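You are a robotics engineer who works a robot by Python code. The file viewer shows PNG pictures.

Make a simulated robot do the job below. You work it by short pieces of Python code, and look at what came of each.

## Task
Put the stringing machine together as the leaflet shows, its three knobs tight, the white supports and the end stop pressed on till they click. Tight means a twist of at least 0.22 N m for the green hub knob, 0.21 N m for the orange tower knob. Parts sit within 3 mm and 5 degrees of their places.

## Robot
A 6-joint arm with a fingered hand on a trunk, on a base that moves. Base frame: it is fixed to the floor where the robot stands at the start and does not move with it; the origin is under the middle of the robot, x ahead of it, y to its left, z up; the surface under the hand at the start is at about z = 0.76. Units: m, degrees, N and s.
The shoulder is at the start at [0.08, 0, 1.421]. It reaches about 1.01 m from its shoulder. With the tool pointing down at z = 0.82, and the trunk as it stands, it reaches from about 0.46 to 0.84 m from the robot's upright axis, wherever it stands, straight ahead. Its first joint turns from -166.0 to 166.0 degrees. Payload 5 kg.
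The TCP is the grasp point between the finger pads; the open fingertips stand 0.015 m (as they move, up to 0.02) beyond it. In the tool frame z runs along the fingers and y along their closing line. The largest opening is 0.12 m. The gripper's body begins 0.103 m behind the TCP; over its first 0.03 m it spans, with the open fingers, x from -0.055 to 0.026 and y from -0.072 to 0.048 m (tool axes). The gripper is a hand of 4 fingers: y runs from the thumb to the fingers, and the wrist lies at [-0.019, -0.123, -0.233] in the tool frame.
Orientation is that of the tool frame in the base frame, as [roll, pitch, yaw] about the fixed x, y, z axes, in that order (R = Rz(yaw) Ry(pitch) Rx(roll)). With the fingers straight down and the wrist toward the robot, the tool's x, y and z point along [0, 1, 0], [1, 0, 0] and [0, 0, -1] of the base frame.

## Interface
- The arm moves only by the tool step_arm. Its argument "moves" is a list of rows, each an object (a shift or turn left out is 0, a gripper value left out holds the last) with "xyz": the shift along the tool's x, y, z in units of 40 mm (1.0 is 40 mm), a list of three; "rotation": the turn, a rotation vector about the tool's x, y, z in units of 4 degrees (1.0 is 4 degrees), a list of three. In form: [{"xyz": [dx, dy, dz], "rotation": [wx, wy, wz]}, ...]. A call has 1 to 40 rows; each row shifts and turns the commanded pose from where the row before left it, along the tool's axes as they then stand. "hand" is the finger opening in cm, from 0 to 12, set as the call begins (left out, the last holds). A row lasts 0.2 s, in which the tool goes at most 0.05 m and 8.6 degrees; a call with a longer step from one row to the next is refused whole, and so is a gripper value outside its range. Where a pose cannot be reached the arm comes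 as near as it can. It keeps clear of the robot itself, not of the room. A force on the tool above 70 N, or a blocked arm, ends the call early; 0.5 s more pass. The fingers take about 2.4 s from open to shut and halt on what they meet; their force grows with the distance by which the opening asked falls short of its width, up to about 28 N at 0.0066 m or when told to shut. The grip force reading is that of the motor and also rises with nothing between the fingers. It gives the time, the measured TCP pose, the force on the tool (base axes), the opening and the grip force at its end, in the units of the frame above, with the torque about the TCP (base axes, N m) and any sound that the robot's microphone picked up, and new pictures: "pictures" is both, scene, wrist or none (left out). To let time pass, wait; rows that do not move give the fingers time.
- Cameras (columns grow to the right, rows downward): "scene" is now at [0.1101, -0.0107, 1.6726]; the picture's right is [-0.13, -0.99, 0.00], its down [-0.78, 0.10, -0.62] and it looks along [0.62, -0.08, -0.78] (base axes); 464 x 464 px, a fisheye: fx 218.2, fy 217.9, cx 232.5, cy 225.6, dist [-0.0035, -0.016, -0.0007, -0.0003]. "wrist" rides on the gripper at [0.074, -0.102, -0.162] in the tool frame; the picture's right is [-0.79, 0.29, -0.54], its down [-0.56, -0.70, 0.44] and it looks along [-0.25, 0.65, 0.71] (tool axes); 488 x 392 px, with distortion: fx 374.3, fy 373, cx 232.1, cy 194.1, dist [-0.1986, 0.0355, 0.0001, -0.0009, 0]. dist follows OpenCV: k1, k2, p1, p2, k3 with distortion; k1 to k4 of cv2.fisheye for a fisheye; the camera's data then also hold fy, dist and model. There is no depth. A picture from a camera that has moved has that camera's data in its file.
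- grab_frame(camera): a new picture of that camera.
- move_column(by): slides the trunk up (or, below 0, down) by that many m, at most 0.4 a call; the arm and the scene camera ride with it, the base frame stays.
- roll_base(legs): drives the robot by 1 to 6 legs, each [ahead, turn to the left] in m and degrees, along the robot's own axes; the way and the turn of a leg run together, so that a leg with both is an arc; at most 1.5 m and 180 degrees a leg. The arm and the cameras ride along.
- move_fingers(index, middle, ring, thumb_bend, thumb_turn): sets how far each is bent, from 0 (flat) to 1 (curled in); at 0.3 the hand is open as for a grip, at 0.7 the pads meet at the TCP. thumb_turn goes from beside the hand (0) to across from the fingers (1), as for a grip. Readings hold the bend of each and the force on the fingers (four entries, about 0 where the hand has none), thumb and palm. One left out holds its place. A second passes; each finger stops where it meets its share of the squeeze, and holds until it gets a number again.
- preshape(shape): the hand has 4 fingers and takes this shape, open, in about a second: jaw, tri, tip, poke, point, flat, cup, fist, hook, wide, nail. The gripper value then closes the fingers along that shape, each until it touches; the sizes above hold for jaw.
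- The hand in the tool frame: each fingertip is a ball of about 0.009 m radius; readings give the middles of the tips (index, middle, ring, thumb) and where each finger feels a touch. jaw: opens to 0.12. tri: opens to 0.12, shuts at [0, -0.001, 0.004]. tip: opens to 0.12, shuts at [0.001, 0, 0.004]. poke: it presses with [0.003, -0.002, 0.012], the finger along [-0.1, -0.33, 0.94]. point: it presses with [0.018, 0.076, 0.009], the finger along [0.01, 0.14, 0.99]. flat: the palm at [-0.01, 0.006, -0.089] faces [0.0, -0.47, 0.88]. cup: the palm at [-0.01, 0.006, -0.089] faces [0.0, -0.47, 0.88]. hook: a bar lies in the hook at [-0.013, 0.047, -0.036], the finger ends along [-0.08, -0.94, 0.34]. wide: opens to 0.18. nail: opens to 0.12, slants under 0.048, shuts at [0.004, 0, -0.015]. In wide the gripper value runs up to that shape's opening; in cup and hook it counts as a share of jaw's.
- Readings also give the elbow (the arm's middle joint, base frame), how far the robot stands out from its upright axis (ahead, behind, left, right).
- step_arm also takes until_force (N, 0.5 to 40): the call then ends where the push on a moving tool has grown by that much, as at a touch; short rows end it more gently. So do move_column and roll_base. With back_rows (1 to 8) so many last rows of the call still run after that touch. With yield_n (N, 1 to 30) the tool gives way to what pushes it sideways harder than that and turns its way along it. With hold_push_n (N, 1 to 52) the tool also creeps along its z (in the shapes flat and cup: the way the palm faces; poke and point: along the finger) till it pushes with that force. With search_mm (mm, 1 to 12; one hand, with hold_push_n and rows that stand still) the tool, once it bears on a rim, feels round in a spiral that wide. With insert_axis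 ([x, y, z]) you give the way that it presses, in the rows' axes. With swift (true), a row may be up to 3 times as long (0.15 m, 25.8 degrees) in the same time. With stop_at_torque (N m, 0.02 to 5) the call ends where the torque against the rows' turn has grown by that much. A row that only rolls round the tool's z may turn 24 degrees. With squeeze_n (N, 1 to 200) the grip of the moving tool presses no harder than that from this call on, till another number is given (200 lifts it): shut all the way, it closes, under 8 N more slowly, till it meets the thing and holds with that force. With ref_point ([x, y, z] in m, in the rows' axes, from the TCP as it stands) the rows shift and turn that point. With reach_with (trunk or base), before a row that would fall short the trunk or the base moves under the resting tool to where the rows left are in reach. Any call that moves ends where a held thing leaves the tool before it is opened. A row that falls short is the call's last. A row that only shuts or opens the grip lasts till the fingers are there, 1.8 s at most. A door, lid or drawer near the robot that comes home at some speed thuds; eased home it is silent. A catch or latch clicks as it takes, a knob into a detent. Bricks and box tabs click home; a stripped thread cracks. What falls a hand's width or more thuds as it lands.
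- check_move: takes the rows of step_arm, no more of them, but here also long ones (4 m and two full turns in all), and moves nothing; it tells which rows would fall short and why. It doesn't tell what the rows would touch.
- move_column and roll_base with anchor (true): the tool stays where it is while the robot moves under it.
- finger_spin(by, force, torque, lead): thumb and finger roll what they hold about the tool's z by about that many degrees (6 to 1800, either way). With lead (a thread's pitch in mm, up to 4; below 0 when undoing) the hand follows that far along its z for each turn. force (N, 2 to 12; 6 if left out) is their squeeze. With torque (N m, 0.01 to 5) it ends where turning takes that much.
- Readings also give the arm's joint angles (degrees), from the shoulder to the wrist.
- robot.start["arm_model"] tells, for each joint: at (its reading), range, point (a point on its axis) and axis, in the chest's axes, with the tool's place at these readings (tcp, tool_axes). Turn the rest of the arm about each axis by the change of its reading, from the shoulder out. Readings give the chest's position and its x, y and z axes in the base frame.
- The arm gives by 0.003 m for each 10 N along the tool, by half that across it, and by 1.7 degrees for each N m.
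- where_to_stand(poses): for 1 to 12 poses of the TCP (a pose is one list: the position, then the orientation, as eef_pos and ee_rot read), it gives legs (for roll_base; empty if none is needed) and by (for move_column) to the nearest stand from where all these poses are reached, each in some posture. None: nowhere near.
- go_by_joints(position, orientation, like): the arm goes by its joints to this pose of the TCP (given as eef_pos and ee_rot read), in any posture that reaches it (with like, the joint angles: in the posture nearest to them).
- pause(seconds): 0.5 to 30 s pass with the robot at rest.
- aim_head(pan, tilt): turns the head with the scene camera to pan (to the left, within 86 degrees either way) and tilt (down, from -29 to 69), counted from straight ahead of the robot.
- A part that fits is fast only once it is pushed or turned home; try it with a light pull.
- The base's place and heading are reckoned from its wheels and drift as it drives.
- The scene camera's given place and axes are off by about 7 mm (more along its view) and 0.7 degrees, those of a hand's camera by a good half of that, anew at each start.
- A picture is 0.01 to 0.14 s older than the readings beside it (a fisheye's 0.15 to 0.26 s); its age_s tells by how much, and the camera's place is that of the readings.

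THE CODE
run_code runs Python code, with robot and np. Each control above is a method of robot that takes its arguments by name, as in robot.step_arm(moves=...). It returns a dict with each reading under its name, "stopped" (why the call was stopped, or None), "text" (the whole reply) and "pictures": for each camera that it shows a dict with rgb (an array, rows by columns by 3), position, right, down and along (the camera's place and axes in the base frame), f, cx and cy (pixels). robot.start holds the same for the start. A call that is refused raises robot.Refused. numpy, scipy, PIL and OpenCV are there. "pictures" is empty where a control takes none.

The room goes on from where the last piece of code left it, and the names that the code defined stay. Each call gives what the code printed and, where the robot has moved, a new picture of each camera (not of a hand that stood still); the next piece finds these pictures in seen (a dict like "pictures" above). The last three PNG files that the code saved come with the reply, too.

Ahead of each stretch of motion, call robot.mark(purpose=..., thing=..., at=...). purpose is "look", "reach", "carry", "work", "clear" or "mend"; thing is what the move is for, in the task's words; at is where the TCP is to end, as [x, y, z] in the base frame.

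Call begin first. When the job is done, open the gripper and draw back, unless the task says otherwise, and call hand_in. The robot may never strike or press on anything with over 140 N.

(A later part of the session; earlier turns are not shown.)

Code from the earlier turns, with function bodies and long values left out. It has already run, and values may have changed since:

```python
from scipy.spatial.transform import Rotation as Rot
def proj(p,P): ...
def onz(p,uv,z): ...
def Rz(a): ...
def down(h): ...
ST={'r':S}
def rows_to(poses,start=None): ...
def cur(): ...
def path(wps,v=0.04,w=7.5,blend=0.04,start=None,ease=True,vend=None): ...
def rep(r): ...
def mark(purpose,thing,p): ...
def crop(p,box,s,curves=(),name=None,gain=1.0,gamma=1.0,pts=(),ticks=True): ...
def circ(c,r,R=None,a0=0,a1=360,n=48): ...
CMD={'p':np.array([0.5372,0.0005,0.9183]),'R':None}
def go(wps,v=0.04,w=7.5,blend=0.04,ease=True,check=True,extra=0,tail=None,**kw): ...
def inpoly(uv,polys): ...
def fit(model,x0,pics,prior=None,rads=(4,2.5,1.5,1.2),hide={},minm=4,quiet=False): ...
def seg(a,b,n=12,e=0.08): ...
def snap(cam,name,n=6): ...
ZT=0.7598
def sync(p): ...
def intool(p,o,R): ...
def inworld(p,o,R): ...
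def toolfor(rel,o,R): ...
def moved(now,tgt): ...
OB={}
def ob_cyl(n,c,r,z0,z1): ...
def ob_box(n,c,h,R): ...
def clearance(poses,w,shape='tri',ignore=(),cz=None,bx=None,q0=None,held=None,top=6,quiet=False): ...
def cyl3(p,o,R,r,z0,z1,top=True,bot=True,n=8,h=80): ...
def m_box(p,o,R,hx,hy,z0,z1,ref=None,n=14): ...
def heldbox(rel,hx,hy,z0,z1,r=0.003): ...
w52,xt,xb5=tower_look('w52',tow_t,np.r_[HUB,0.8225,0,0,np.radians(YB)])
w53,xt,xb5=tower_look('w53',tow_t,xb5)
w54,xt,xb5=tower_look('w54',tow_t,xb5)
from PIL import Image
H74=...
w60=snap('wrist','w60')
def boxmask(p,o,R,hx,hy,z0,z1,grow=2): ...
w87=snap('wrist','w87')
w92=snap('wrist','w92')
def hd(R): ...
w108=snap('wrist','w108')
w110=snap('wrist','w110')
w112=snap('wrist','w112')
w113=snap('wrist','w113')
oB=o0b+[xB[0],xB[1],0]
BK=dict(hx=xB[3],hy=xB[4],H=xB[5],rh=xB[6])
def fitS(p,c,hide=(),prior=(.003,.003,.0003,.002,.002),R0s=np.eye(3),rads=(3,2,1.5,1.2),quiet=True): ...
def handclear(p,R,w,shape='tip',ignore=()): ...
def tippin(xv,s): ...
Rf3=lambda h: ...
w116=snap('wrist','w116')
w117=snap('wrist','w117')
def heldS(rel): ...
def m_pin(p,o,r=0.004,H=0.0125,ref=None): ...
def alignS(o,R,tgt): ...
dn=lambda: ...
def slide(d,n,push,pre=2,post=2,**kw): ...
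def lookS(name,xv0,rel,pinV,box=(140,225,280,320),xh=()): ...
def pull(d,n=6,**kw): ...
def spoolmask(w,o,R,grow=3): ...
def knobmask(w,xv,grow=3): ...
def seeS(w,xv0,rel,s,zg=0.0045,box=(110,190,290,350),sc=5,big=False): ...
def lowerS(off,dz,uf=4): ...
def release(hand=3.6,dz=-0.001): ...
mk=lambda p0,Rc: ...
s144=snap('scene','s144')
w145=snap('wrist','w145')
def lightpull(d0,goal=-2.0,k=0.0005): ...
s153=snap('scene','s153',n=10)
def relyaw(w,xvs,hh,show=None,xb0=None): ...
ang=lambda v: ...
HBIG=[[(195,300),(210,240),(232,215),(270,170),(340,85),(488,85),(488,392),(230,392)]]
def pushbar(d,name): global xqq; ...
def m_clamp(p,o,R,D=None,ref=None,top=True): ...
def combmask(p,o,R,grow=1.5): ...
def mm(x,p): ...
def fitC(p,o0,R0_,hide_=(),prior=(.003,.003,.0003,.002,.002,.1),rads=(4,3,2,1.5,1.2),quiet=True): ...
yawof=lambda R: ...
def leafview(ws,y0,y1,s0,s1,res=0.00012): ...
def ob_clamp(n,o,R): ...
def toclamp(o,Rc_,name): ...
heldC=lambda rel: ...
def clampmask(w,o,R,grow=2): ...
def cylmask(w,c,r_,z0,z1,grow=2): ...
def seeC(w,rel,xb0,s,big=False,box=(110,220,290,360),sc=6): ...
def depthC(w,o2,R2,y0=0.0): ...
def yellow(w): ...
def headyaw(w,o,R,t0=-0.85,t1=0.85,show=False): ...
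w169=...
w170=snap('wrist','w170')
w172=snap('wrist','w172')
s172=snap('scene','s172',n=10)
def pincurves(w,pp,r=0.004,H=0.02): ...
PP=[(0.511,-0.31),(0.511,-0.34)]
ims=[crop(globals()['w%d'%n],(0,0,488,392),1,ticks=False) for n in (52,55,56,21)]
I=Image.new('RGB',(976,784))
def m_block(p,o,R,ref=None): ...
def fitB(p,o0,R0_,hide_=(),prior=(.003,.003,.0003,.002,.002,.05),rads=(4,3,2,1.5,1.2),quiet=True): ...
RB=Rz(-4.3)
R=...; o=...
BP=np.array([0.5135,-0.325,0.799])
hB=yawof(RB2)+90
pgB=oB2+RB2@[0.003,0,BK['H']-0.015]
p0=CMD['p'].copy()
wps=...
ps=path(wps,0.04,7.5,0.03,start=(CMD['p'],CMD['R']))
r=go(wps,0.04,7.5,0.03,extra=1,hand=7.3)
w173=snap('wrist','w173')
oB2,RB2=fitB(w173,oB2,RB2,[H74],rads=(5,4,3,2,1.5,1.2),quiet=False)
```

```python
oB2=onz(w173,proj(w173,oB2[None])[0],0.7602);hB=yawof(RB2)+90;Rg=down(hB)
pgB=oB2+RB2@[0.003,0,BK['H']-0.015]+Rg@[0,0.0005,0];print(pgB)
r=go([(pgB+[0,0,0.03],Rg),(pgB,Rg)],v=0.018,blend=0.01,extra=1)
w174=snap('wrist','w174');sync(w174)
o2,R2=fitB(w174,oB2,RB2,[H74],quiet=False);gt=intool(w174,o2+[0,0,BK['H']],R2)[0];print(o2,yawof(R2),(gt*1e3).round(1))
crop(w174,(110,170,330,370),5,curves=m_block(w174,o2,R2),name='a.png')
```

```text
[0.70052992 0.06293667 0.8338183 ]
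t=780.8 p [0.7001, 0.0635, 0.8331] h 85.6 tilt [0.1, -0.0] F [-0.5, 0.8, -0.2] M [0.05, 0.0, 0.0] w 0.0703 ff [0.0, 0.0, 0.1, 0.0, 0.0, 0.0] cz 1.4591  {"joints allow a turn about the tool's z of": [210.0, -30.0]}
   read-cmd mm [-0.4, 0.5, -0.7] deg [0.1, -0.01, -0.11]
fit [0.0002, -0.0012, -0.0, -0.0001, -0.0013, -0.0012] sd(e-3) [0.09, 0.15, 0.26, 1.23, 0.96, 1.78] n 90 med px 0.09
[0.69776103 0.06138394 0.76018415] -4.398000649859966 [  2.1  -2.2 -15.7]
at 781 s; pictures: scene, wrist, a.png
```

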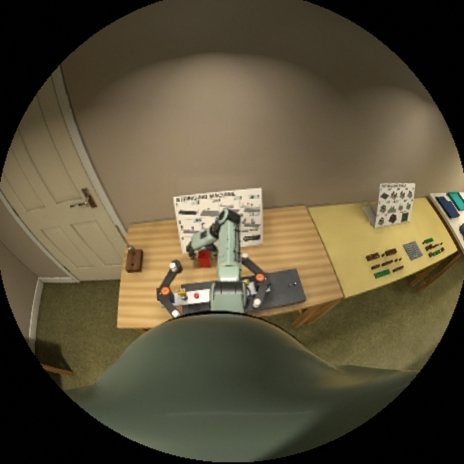

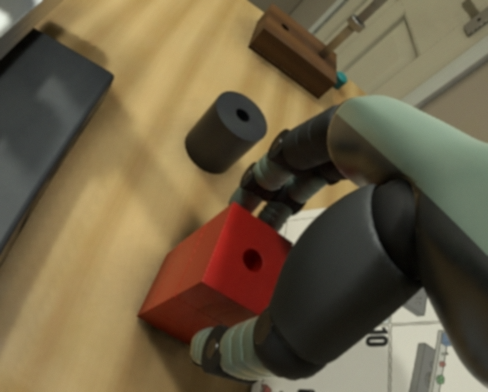

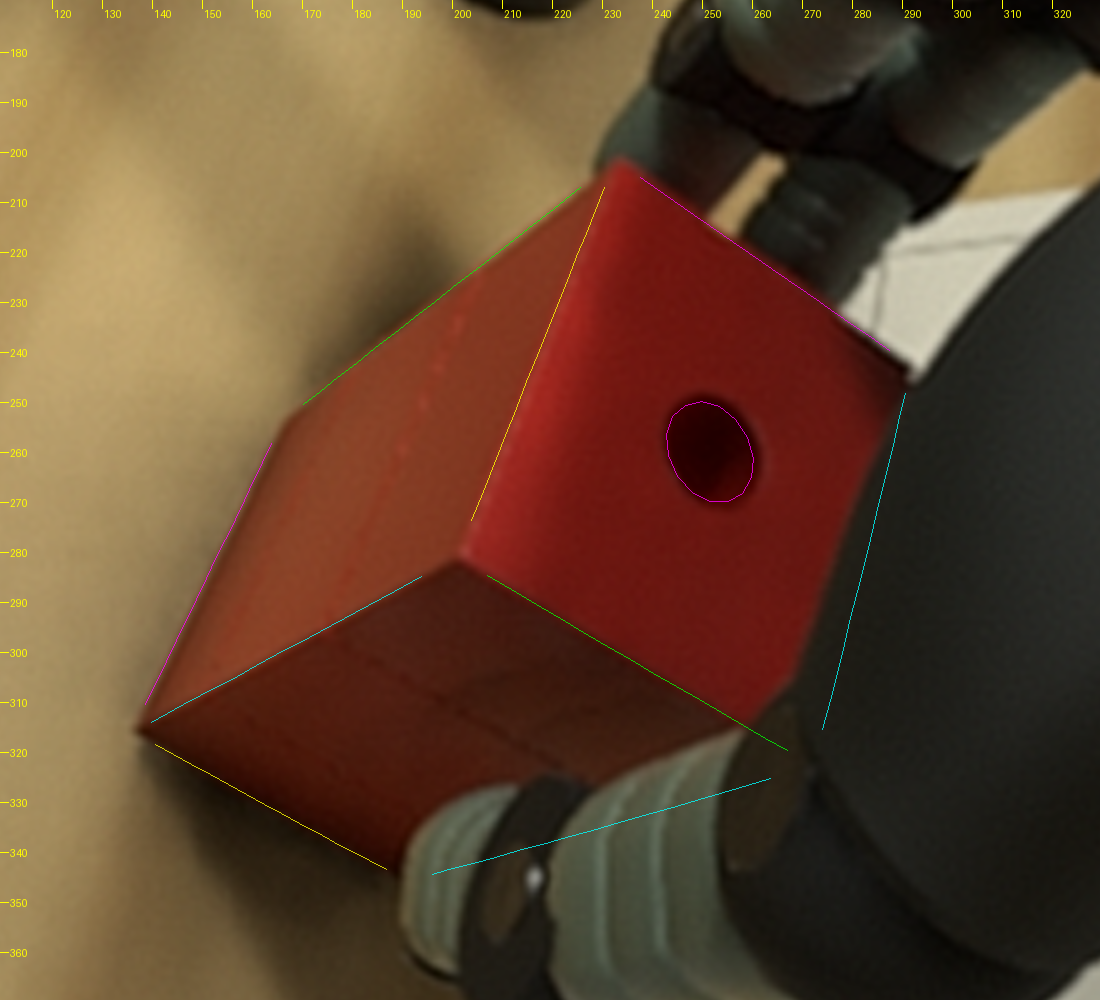

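```python
r=rep(robot.step_arm(moves=[{'xyz':[0,-0.0013/0.04,0]}]+[{'xyz':[0,0,0]}]*5,hand=0,squeeze_n=24));CMD['p'],CMD['R']=cur()
assert r['finger forces'][4]>12
mark('carry','red block',BP+[0,0,0.074])
r=go([(CMD['p']+[0,0,0.02],CMD['R'])],v=0.008,extra=2)
w175=snap('wrist','w175');sync(w175)
HB51=[[(195,392),(195,325),(208,309),(240,303),(262,296),(270,280),(284,250),(292,235),(232,197),(222,205),(222,185),(238,165),(270,130),(335,100),(360,92),(395,97),(488,145),(488,392)]]
o1,R1=inworld(w175,*intool(w174,o2,R2))
o2,R2=fitB(w175,o1,R1,HB51,prior=(.003,.003,.0007,.05,.05,.05),rads=(6,4,3,2,1.5,1.2),quiet=False);relB=intool(w175,o2,R2)
print(o2,yawof(R2),R2[:,2],(intool(w175,o2+R2[:,2]*(BK['H']-0.019),R2)[0]*1e3).round(1))
crop(w175,(110,170,330,370),5,curves=m_block(w175,o2,R2)+[np.array(HB51[0],float)],name='a.png')
```

```text
t=782.5 p [0.7011, 0.0615, 0.8337] h 85.6 tilt [-0.0, 0.0] F [-0.8, 0.2, -1.0] M [-0.03, 0.03, 0.02] w 0.0472 ff [10.7, 10.5, 0.0, 0.1, 20.4, 0.0] cz 1.4591  {'mean force': [0.48, 0.38, -0.04], 'touch': [[0.0127, 0.0268, 0.0047], [-0.0113, 0.0254, 0.0039], None, [0.0006, -0.0258, 0.0036]], "joints allow a turn about the tool's z of": [210.0, -30.0]}
t=784.0 p [0.7001, 0.0599, 0.8538] h 85.6 tilt [-0.0, 0.0] F [0.8, 0.9, -6.7] M [-0.01, 0.03, -0.01] w 0.0439 ff [11.2, 11.0, 0.1, 0.1, 22.2, 0.0] cz 1.4584  {'mean force': [0.6, -0.2, -5.54], 'touch': [[0.0108, 0.0256, 0.0042], [-0.0109, 0.025, 0.0049], None, [-0.0002, -0.0263, 0.003]], "joints allow a turn about the tool's z of": [220.0, -40.0]}
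   read-cmd mm [-1.0, -1.6, 0.1] deg [0.0, 0.0, -0.0]
fit [-0.0006, 0.0002, 0.0014, 0.0029, 0.0005, -0.0117] sd(e-3) [0.12, 0.16, 0.26, 1.56, 1.43, 1.88] n 104 med px 0.16
[0.69709896 0.05862892 0.78213532] -5.131560641893669 [-1.27149429e-03  2.08158915e-04  9.99999170e-01] [ 2.9 -2.2  1.9]
at 784 s; pictures: scene, wrist, a.png
```

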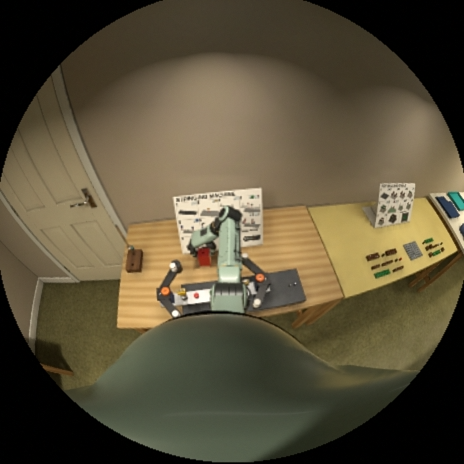

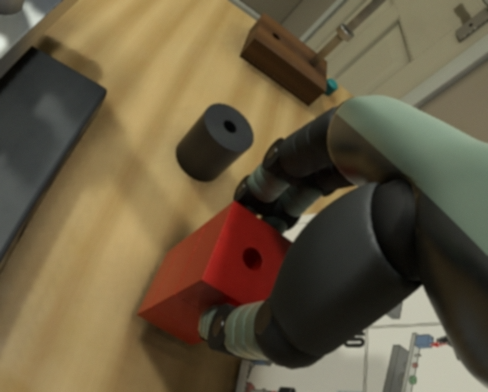

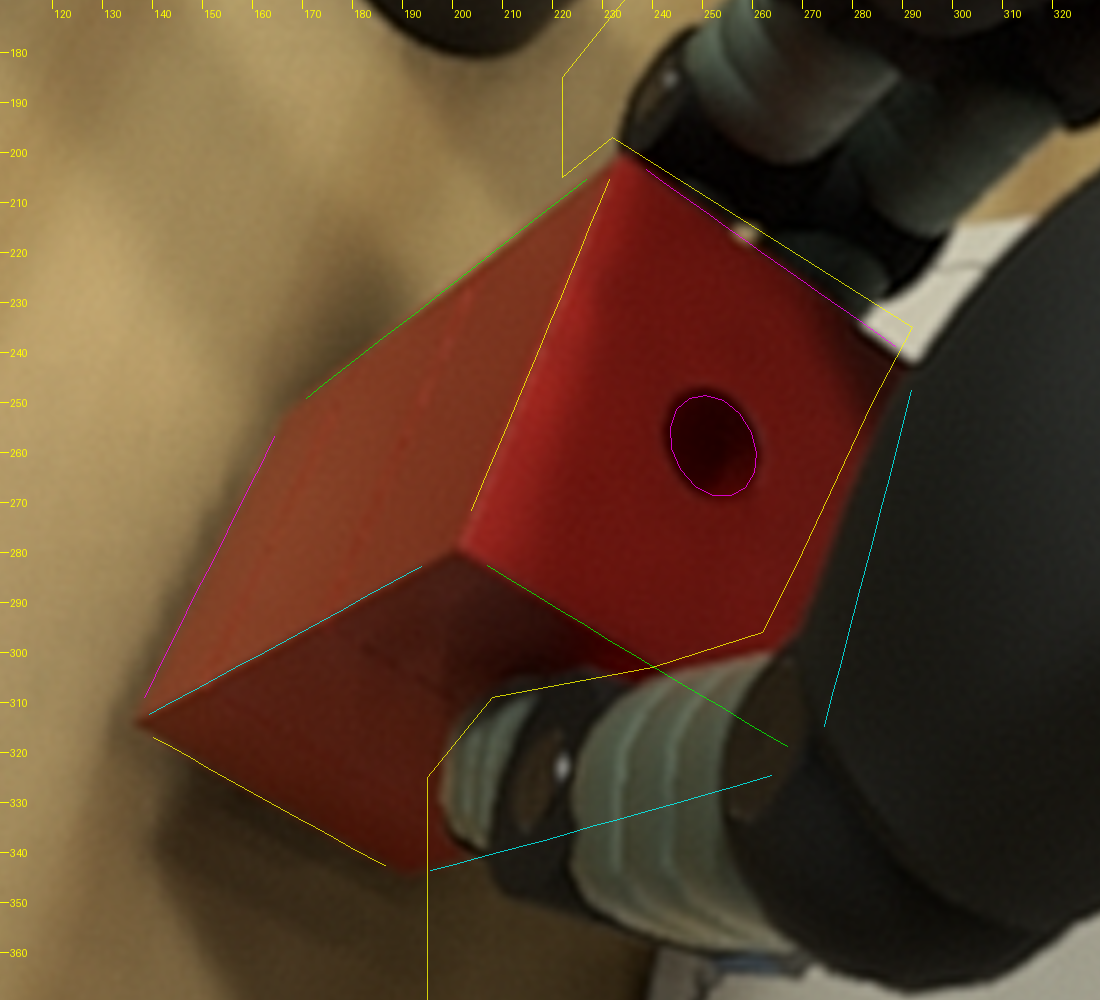

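```python
BK.update(hx=0.022,hy=0.0259,H=0.0897)
o2,R2=fitB(w175,o2-[0,0,0.002],R2,HB51,prior=(.003,.003,.003,.05,.05,.05),quiet=False);relB=intool(w175,o2,R2)
print(o2,yawof(R2),R2[:,2],(intool(w175,o2+R2[:,2]*(BK['H']-0.019),R2)[0]*1e3).round(1))
del OB['block'],OB['drum']
def heldB(rel):
    a=heldbox(rel,0.02,0.024,0.002,0.088,r=0.003);G=np.array([[0.034,0.022*np.cos(t),0.056+0.022*np.sin(t)] for t in np.linspace(0,6.28,9)])
    return np.vstack([a[0],rel[0]+G@rel[1].T]),np.r_[a[1],np.full(9,0.003)]
tg=toolfor(relB,BP+[0,0,0.055],Rz(182.1));print(tg[0],hd(tg[1]))
RT=lambda y:toolfor(relB,BP,Rz(y))[1]
wps=[(CMD['p']+[0,0,0.04],CMD['R']),(np.array([0.70,-0.03,0.935]),RT(-50)),(np.array([0.695,-0.17,0.945]),RT(-100)),(np.array([0.62,-0.29,0.945]),RT(-150)),tg]
ps=path(wps,0.035,7.0,0.03,start=(CMD['p'],CMD['R']));print(len(ps))
_,e,b=clearance(ps[1:],0.05,'tri',held=heldB(relB))
c=robot.check_move(moves=rows_to(ps+[(tg[0]-[0,0,0.058],tg[1])],(CMD['p'],CMD['R'])));print(c['text'])
if min(v[0] for v in b.values())>0.015 and e<5e-4 and c['text'].startswith('every'):
    r=go(wps,0.035,7.0,0.03,extra=2)
    w176=snap('wrist','w176');sync(w176)
    o1,R1=inworld(w176,*relB)
    crop(w176,(60,170,310,392),4,curves=m_block(w176,o1,R1)+pincurves(w176,[(0.513,-0.311),(0.514,-0.339)],0.0037),name='a.png',gamma=0.7)
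```

```text
fit [0.001, 0.0011, -0.0006, 0.0006, 0.0002, -0.0015] sd(e-3) [0.12, 0.17, 0.27, 1.59, 1.47, 1.87] n 103 med px 0.14
[0.69807558 0.05973265 0.77951422] -5.215719580106724 [-1.10049013e-03 -4.38804616e-04  9.99999298e-01] [ 1.9 -1.1  3.5]
[ 0.5115987  -0.32617302  0.9281446 ] -87.1759205086928
28
ik err 0.0000 elbow x 0.14 q [31.0, 5.0, 109.0, -30.0, -91.0, 50.0] min margin 19 step 6 | supRf-thumb 24mm@10, VRw-1-thumb 26mm@11, bpin1-HELD 33mm@26, bpin2-HELD 33mm@26, VRp-1-thumb 39mm@10, plate-HELD 54mm@26
every row is in reach
fingertips at the last pose, as now bent (base frame): [[0.606, -0.238, 0.865], [0.586, -0.229, 0.865], [0.581, -0.186, 0.948], [0.623, -0.174, 0.867]]
t=790.3 p [0.5124, -0.326, 0.9278] h -87.2 tilt [0.0, -0.1] F [0.3, -0.3, -5.9] M [0.04, 0.05, -0.03] w 0.0435 ff [11.0, 11.3, 0.0, 0.0, 22.4, 0.0] cz 1.4584  {'mean force': [-0.19, 0.12, -5.6], 'touch': [[0.0116, 0.0259, 0.005], [-0.0105, 0.026, 0.0051], None, [0.0002, -0.0255, 0.0033]], "joints allow a turn about the tool's z of": [40.0, -140.0]}
   read-cmd mm [0.8, 0.1, -0.3] deg [-0.06, 0.07, -0.06]
at 790 s; pictures: scene, wrist, a.png
```

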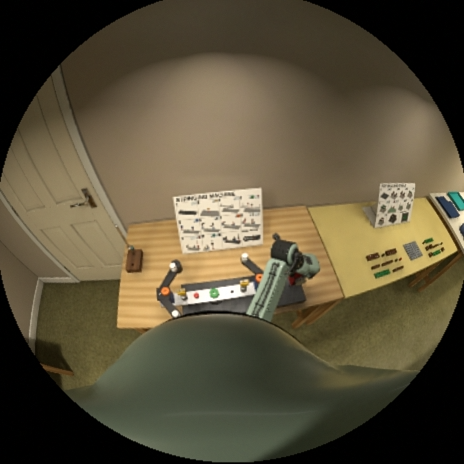

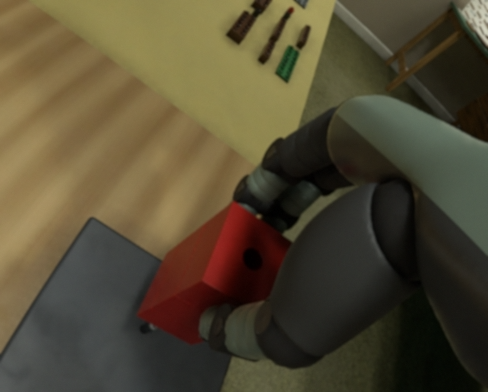

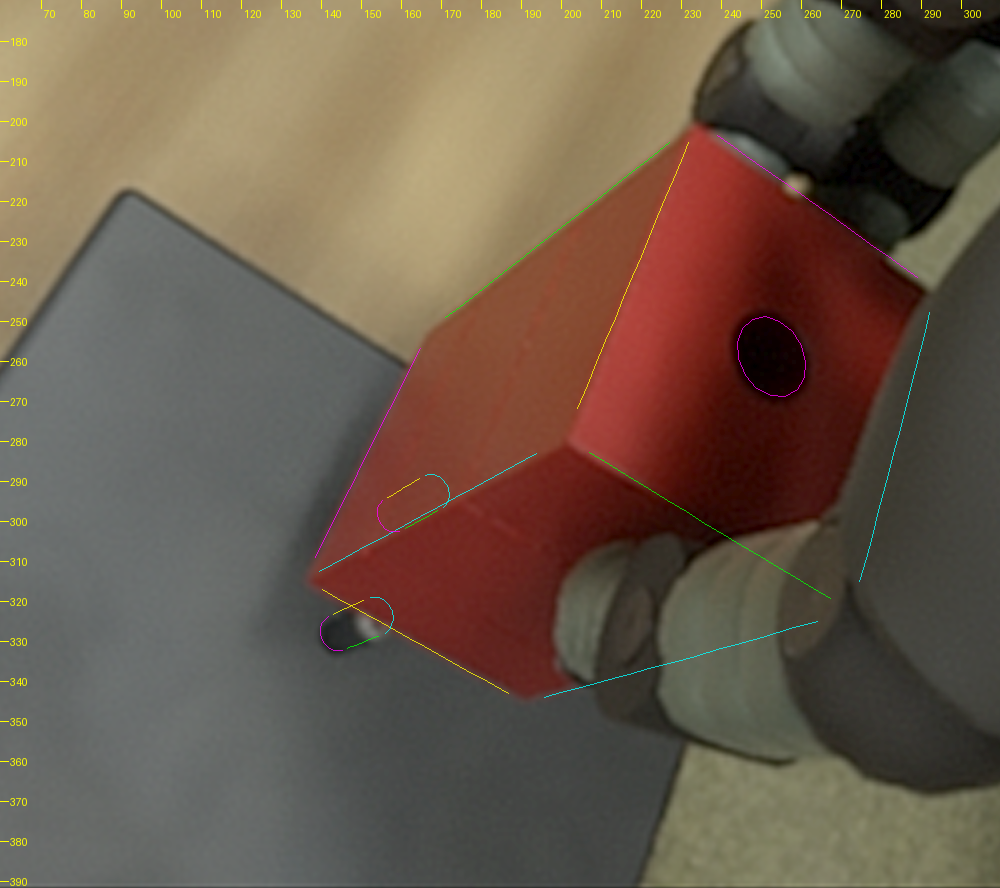

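```python
I=Image.new('RGB',(1200,800))
for i,w in enumerate((w52,w53,w54,w112,w113,w110)):
    uv=proj(w,np.array([[0.5135,-0.325,0.81]]))[0];print(w['name'],uv)
    if not np.isfinite(uv).all():continue
    I.paste(crop(w,(uv[0]-28,uv[1]-28,uv[0]+29,uv[1]+29),7,curves=pincurves(w,[(0.513,-0.311),(0.514,-0.339)],0.0037),gamma=0.6),((i%3)*400,(i//3)*400))
I.save('b.png')
crop(w176,(130,305,175,345),20,curves=pincurves(w176,[(0.513,-0.311)],0.0037),gamma=0.5,name='a.png')
```

```text
w52 [241.70244954 386.05102326]
w53 [245.42293763 381.87555598]
w54 [311.13719523 383.92730151]
w112 [292.14772168 360.87751776]
w113 [296.33643528 325.39262844]
w110 [261.30332648 423.99476128]
at 790 s; pictures: b.png, a.png
```

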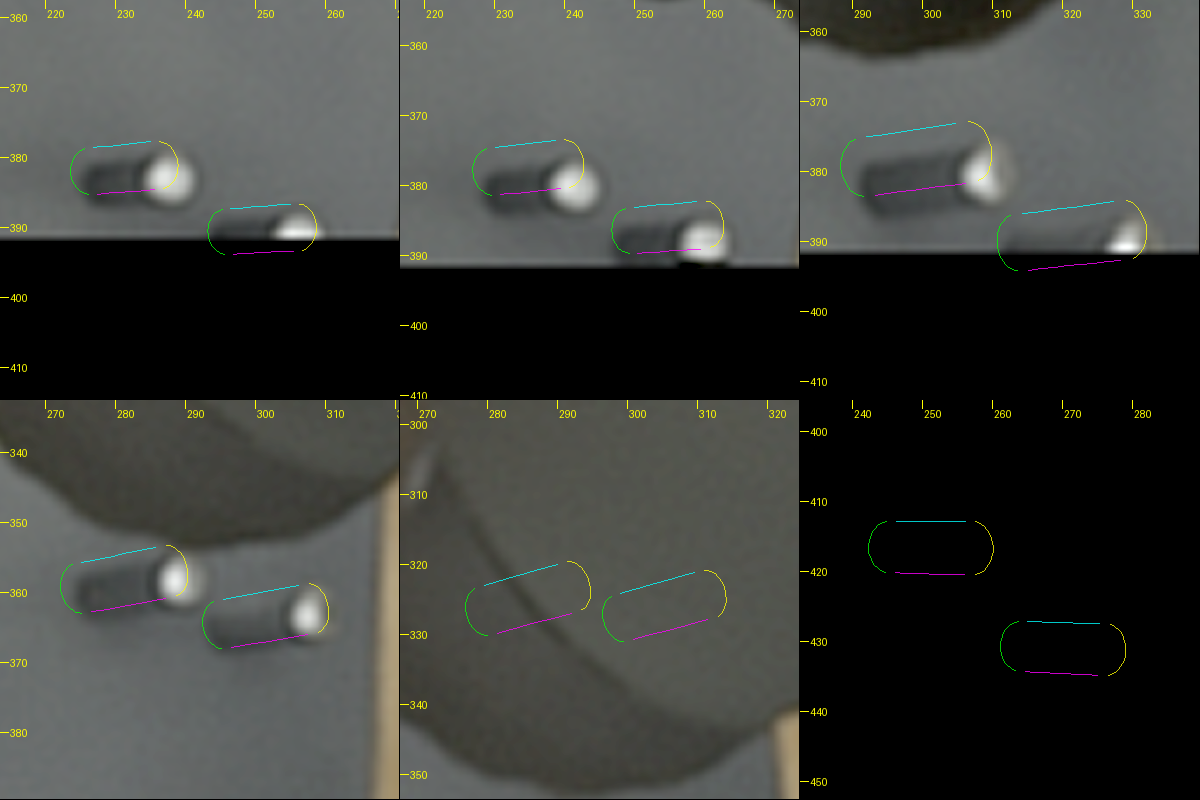

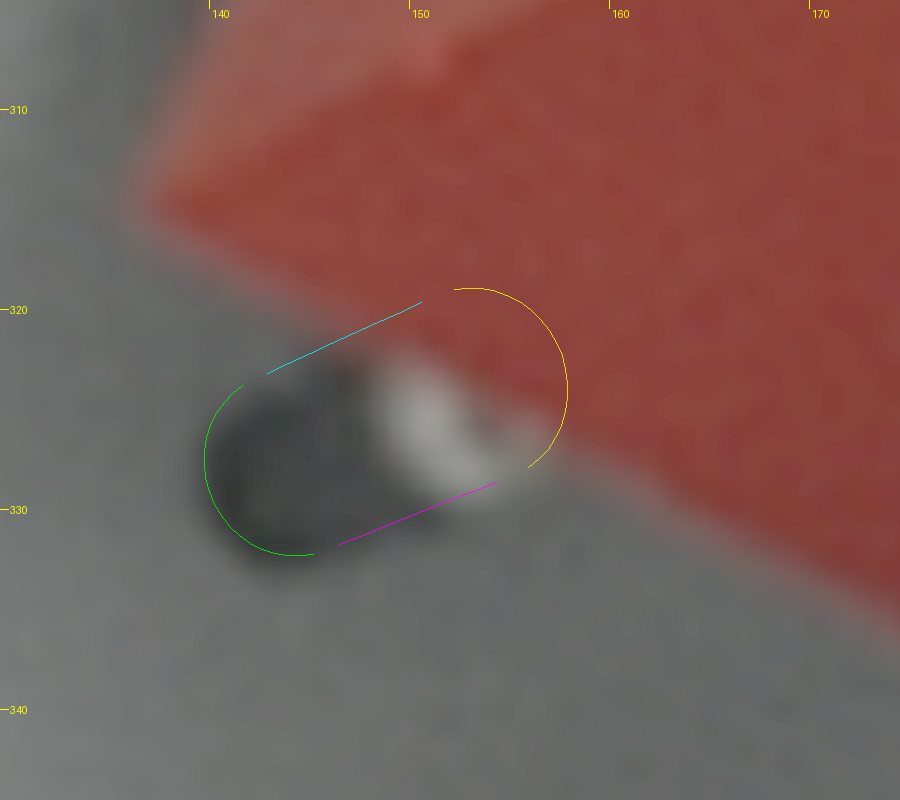

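```python
for w,(a,b) in ((w53,((241.3,380.3),(260.1,388.2))),(w112,((289.6,358.4),(307.8,363.4)))):
    A,B=onz(w,a,0.818),onz(w,b,0.818);print(w['name'],A.round(4),B.round(4),np.linalg.norm(A-B),np.degrees(np.arctan2((A-B)[1],(A-B)[0]))-90)
    x=fit(lambda x,q:sum([cyl3(q,np.array([x[2*i],x[2*i+1],0.799]),np.eye(3),x[4],0,x[5],n=10) for i in(0,1)],[]),[A[0],A[1],B[0],B[1],0.0037,0.02],[w],prior=[.002]*4+[.0005,.002],rads=(2,1.5,1.2),minm=1.5)
    print(np.hypot(x[0]-x[2],x[1]-x[3]),np.degrees(np.arctan2(x[1]-x[3],x[0]-x[2]))-90)
def m_pend(x,q):
    B=lambda a,b:np.array([x[0],x[1],x[2]])+Rz(np.degrees(x[3]))@[b,a,0]
    return [seg(B(0.12,x[4]),B(-x[5],x[4]),40,0.03),seg(B(-x[5],x[4]),B(-x[5],-x[4]),50,0.03),seg(B(-x[5],-x[4]),B(0.12,-x[4]),40,0.03)]+cyl3(q,B(SPC/2,0),np.eye(3),0.0037,0,0.0185,n=20,top=False)
SPC=0.0252
def seeB(w,rel,xe0,big=False,pri=(.003,.003,.0004,.02,.002,.003)):
    o1,R1=inworld(w,*rel)
    o2,R2=fitB(w,o1,R1,HB51,prior=(.002,.002,.001,.03,.03,.03),rads=(3,2,1.5,1.2))
    H=HB51+[boxmask(w,o2,R2,BK['hx'],BK['hy'],0,BK['H'],1.5)]
    xe=fit(m_pend,xe0,[w],prior=pri,hide={w['name']:H},rads=(6,4,3,2,1.2) if big else (2,1.5,1.2),minm=1.5,quiet=True)
    g=o2+R2[:,2]*(BK['H']-0.019);d=g-w['position'];gt=intool(w,g,R2)[0];dt=intool(w,g+d,R2)[0]-gt
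    t=ST['r']['touch'];y0=((t[0][1]+t[1][1])/2+t[3][1])/2 if t[0] and t[1] and t[3] else -0.0002
    k=(-0.0002-gt[1])/dt[1];o3=o2+0.6*k*(o2-w['position'])
    crop(w,(0,170,310,392),3.5,curves=m_block(w,o2,R2)+m_pend(xe,w),name='a.png',gamma=0.7)
    print('plate',xe[:3].round(4),'yaw %.2f'%np.degrees(xe[3]),xe[4:].round(4),'block-pins',((o3-xe[:3])*1e3).round(1),'raw',((o2-xe[:3])*1e3).round(1),'axis',R2[:,2].round(3),'yaw rel %.2f'%((yawof(R2)-np.degrees(xe[3]))%360-180),'in tool',(gt*1e3).round(1),'touch y %.1f'%(y0*1e3))
    return xe,o3,R2
xe,o3,R3=seeB(w176,relB,[0.5125,-0.323,0.799,np.radians(2.1),0.0845,0.045],big=True)
```

```text
w53 [ 0.5106 -0.3143  0.818 ] [ 0.5117 -0.3405  0.818 ] 0.02615019759537423 2.276973429171292
fit [0.5103, -0.3136, 0.5111, -0.3398, 0.0035, 0.0203] sd(e-3) [0.12, 0.17, 0.17, 0.24, 0.11, 0.42] n 89 med px 0.13
0.02615272888099813 1.7839226833478676
w112 [ 0.5126 -0.3145  0.818 ] [ 0.5132 -0.3397  0.818 ] 0.025225106429090507 1.3784164999157156
fit [0.5123, -0.3132, 0.5126, -0.3396, 0.0033, 0.0177] sd(e-3) [0.11, 0.18, 0.12, 0.21, 0.09, 0.31] n 117 med px 0.17
0.026414308788679498 0.7513569591604607
plate [ 0.5134 -0.3228  0.799 ] yaw 2.20 [0.0845 0.0485] block-pins [ 0.9 -2.9 52.3] raw [ 1.1 -2.6 53. ] axis [-0.004  0.001  1.   ] yaw rel 0.52 in tool [ 1.6 -0.7  4.6] touch y 0.2
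at 790 s; pictures: a.png
```

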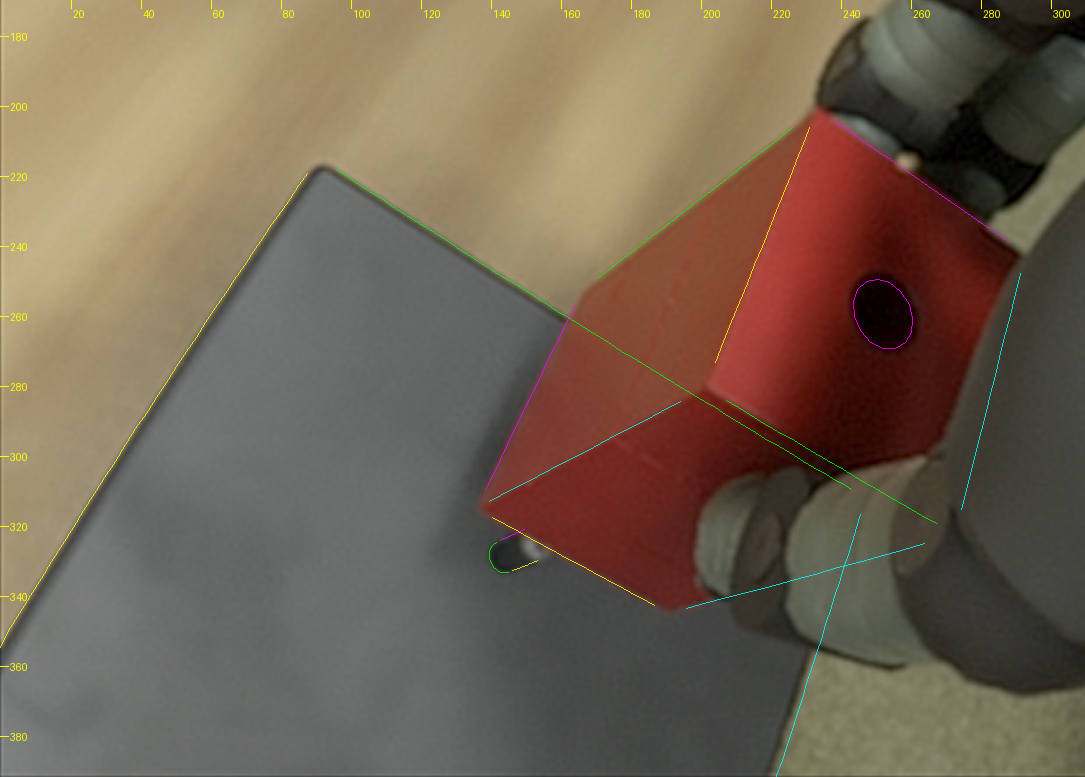

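```python
SPC=0.0262
xe,o3,R3=seeB(w176,relB,xe+[0,-0.0005,0,0,0,-0.0005]);relB=intool(w176,o3,R3)
sync(w176)
tg=moved((o3,R3),(xe[:3]+[0,-0.0002,0.026],Rz(180+np.degrees(xe[3]))))
r=go([tg],v=0.012,extra=1)
w177=snap('wrist','w177')
xe2,o3,R3=seeB(w177,relB,xe,pri=(.003,.003,.0004,.02,.0001,.00005))
```

```text
plate [ 0.5134 -0.3233  0.799 ] yaw 2.19 [0.0845 0.048 ] block-pins [ 0.9 -2.4 52.3] raw [ 1.1 -2.1 53. ] axis [-0.004  0.001  1.   ] yaw rel 0.52 in tool [ 1.6 -0.7  4.6] touch y 0.2
t=791.8 p [0.5112, -0.3237, 0.9015] h -87.7 tilt [0.1, 0.0] F [-0.3, -0.3, -5.1] M [0.02, 0.01, 0.03] w 0.0435 ff [11.1, 11.4, 0.0, 0.0, 22.5, 0.1] cz 1.4584  {'touch': [[0.0105, 0.0261, 0.006], [-0.0102, 0.0253, 0.0051], None, [0.0001, -0.026, 0.0027]], "joints allow a turn about the tool's z of": [50.0, -150.0]}
   read-cmd mm [-0.9, 0.3, 0.4] deg [-0.02, -0.04, 0.13]
plate [ 0.5133 -0.3234  0.799 ] yaw 2.20 [0.0845 0.048 ] block-pins [-0.3  0.2 26.5] raw [-0.1  0.5 27.1] axis [-0. -0.  1.] yaw rel -0.73 in tool [ 1.8 -0.7  4.6] touch y -0.1
at 792 s; pictures: scene, wrist, a.png
```

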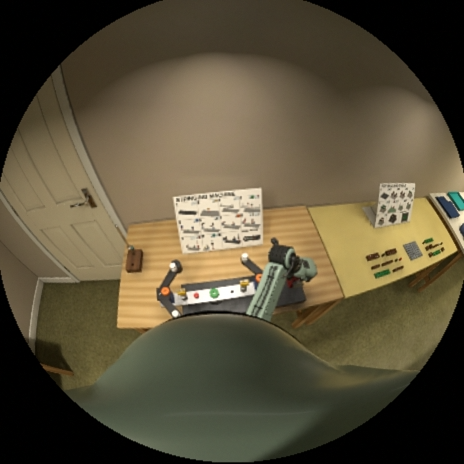

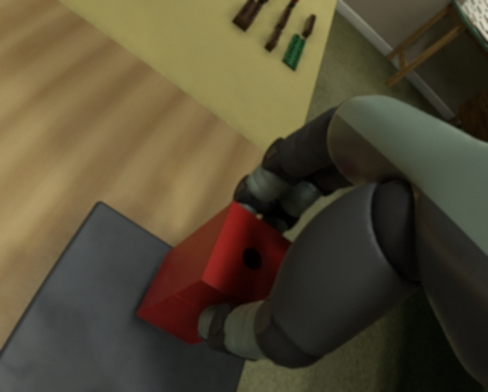

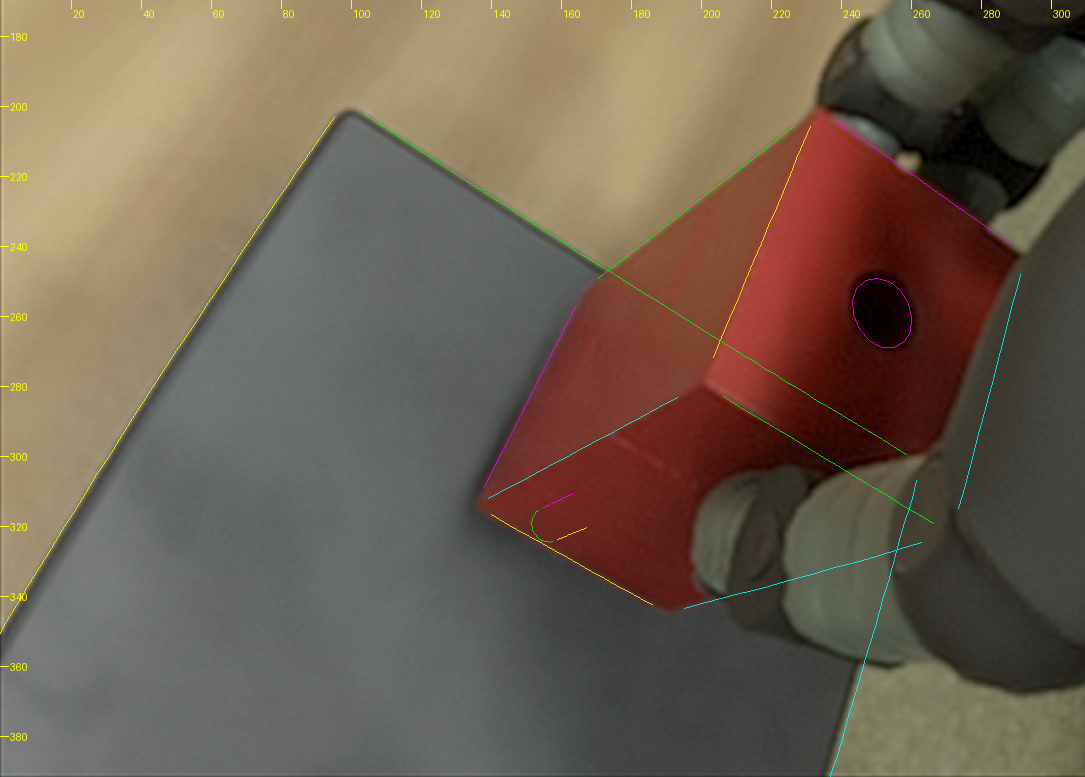

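```python
p0=CMD['p']+[0.0002,-0.0003,0];Rr=Rz(0.3)@CMD['R']
r=go([(p0+[0,0,-0.002],Rr),(p0+[0,0,-0.033],Rr)],v=0.004,blend=0.001,ease=False,until_force=6)
w178=snap('wrist','w178')
xe2,o3,R3=seeB(w178,relB,xe,pri=(.003,.003,.0004,.02,.0001,.00005))
```

```text
t=794.3 p [0.5122, -0.3235, 0.8744] h -87.3 tilt [0.2, -0.1] F [-0.4, -0.4, -4.2] M [-0.06, -0.03, 0.01] w 0.0435 ff [11.0, 12.0, 0.0, 0.0, 22.8, 0.1] cz 1.4576 STOP:stopped in row 9: the force on the tool changed by as much as was asked; the commanded pose now lies on the row's line, as far along as the tool got {'touch': [[0.0108, 0.0263, 0.0051], [-0.0116, 0.0256, 0.0051], None, [-0.0007, -0.0267, 0.0034]], "joints allow a turn about the tool's z of": [60.0, -160.0], 'stopped in row 9': "the force on the tool changed by as much as was asked; the commanded pose now lies on the row's line, as far along as the tool got"}
plate [ 0.5133 -0.3237  0.799 ] yaw 2.13 [0.0845 0.048 ] block-pins [-0.4 -0.1 -0.1] raw [-0.3  0.1  0.4] axis [0.002 0.003 1.   ] yaw rel 0.49 in tool [ 1.2 -0.5  4.7] touch y -0.4
at 794 s; pictures: scene, wrist, a.png
```

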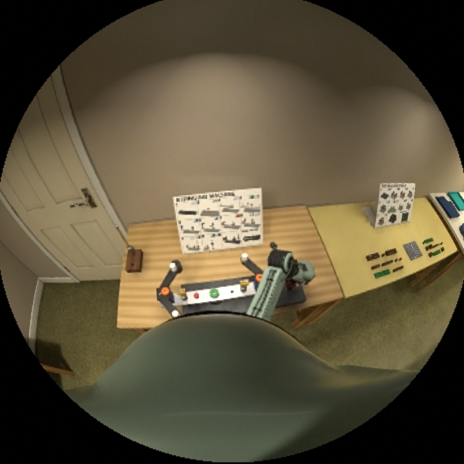

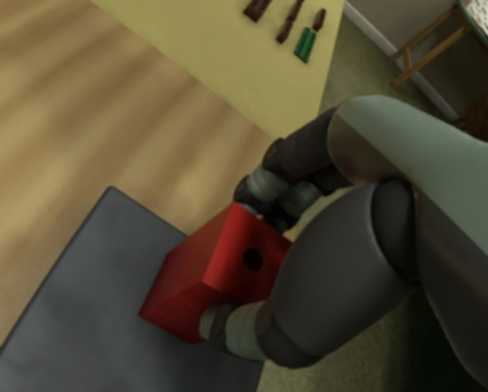

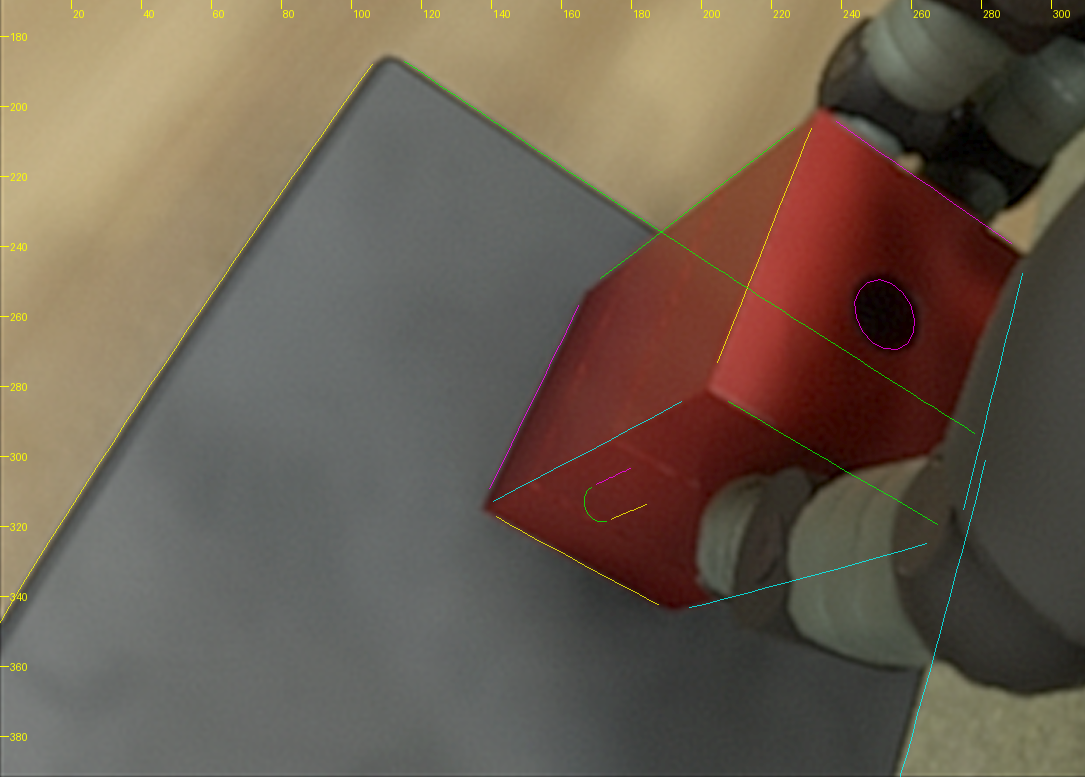

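```python
oBk,RBk=o3.copy(),Rz(182.4);oBk[2]=0.799
ob_box('block',oBk+[0,0,0.045],[0.022,0.026,0.045],RBk);ob_box('drum',oBk+RBk@[0.029,0,0.056],[0.008,0.024,0.024],RBk)
del OB['bpin1'],OB['bpin2']
vis=[]
for k in range(1,179):
    w=globals().get('w%d'%k)
    if not isinstance(w,dict):continue
    uv=proj(w,np.array([[0.767,0.437,1.025]]))
    if np.isfinite(uv).all() and (uv>5).all() and (uv[:,0]<483).all() and (uv[:,1]<387).all() and not inpoly(uv,HBIG).any(): vis.append((k,uv.round().tolist(),round(np.linalg.norm(w['position']-[0.767,0.437,1.025]),2)))
print(vis)
s178=snap('scene','s178',n=10)
rodc=[seg(np.array([0.767,0.437,0.795]),np.array([0.767,0.437,1.025]),10,0)]
uv=proj(s178,np.array([[0.767,0.437,0.92]]))[0]
crop(s178,(uv[0]-35,uv[1]-35,uv[0]+35,uv[1]+35),12,pts=[np.array([0.767,0.437,z]) for z in (0.795,0.86,1.025)],name='a.png')
crop(w173,(140,110,250,210),9,curves=cyl3(w173,np.array([0.683,0.201,ZT]),np.eye(3),0.022,0,0.052),name='b.png',gamma=0.6)
```

```text
[(60, [[458.0, 60.0]], np.float64(0.8)), (61, [[463.0, 60.0]], np.float64(0.8)), (62, [[477.0, 54.0]], np.float64(0.8)), (63, [[477.0, 51.0]], np.float64(0.8)), (64, [[478.0, 50.0]], np.float64(0.8)), (92, [[361.0, 21.0]], np.float64(0.49)), (93, [[371.0, 9.0]], np.float64(0.49)), (94, [[375.0, 5.0]], np.float64(0.49))]
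at 794 s; pictures: a.png, b.png
```

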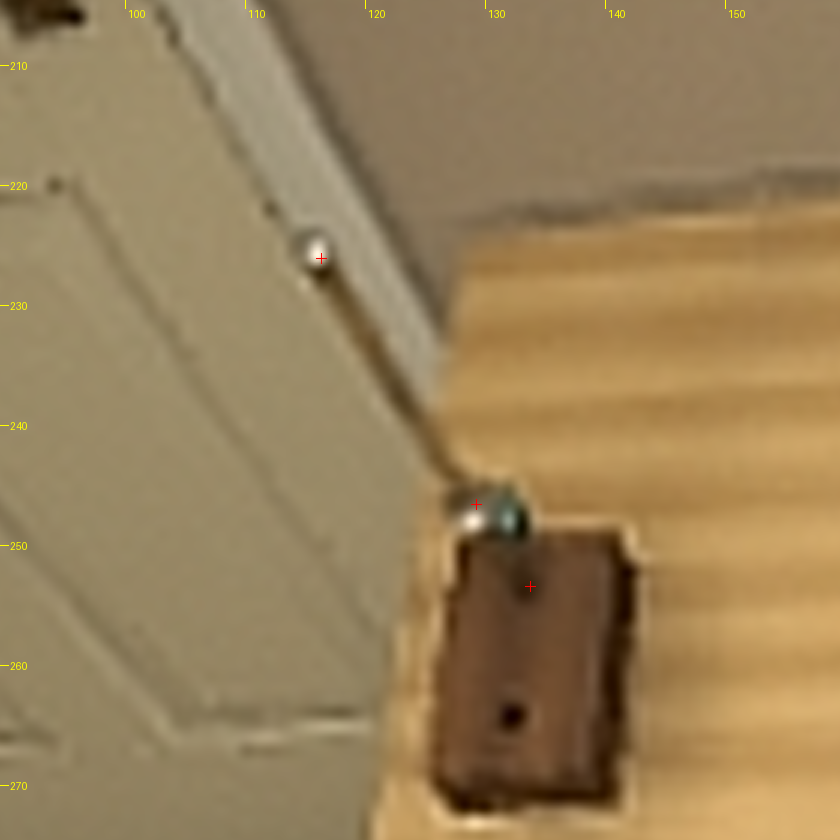

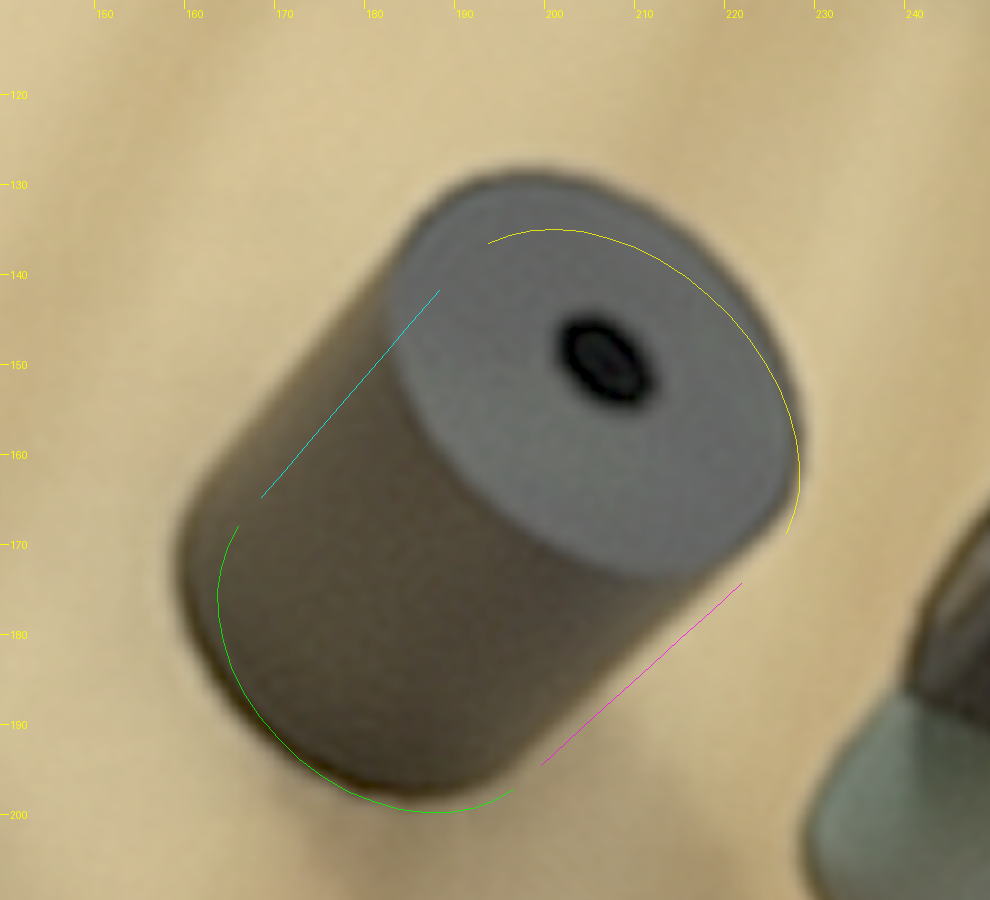

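```python
WD=dict(r=0.0235,H=0.053,rh=0.006)
def m_wt(p,o,R,D=None,ref=None):
    D=D or WD;ref=ref or (o,R);cl=ref[1].T@(p['position']-ref[0]);a=np.degrees(np.arctan2(cl[1],cl[0]));hh=np.degrees(np.arccos(D['r']/np.hypot(*cl[:2])))
    out=[circ(o+R@[0,0,0.0002],D['r'],R,a-hh+4,a+hh-4,30),circ(o+R@[0,0,D['H']],D['r'],R,n=60),circ(o+R@[0,0,D['H']],D['rh'],R,n=20)]
    for s in(1,-1):
        t=np.radians(a+s*hh);d=np.array([np.cos(t),np.sin(t),0])*D['r'];out.append(seg(o+R@d,o+R@(d+[0,0,D['H']]),16,0.08))
    return out
o0=np.array([0.680,0.204,ZT])
mw=lambda x,q:m_wt(q,np.array([x[0],x[1],ZT]),np.eye(3),dict(r=x[2],H=x[3],rh=x[4]),ref=(o0,np.eye(3)))
xw=fit(mw,[0.680,0.204,0.0235,0.053,0.006],[w173,w174,w175],prior=[.004,.004,.002,.003,.001],rads=(6,4,3,2,1.2),minm=2)
xw2=fit(mw,xw,[w116,w117],prior=[.004,.004,.002,.003,.001],rads=(8,6,4,3,2,1.2),minm=2,hide={'w116':HBIG,'w117':HBIG})
crop(w173,(140,110,250,210),9,curves=mw(xw,w173),name='b.png',gamma=0.6)
I=Image.new('RGB',(1200,600))
I.paste(crop(w92,(331,0,391,60),10,pts=[np.array([0.767,0.4354,1.025])]),(0,0));I.paste(crop(w60,(428,30,488,90),10,pts=[np.array([0.767,0.4354,1.025])]),(600,0));I.save('a.png')
crop(w145,(70,0,420,290),3,name='c.png',gamma=0.7)
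```

```text
fit [0.6792, 0.2017, 0.0245, 0.0544, 0.006] sd(e-3) [0.03, 0.08, 0.03, 0.08, 0.06] n 416 med px 0.21
fit [0.6748, 0.202, 0.0236, 0.0603, 0.0062] sd(e-3) [0.1, 0.08, 0.04, 0.19, 0.03] n 213 med px 0.19
at 794 s; pictures: b.png, a.png, c.png
```

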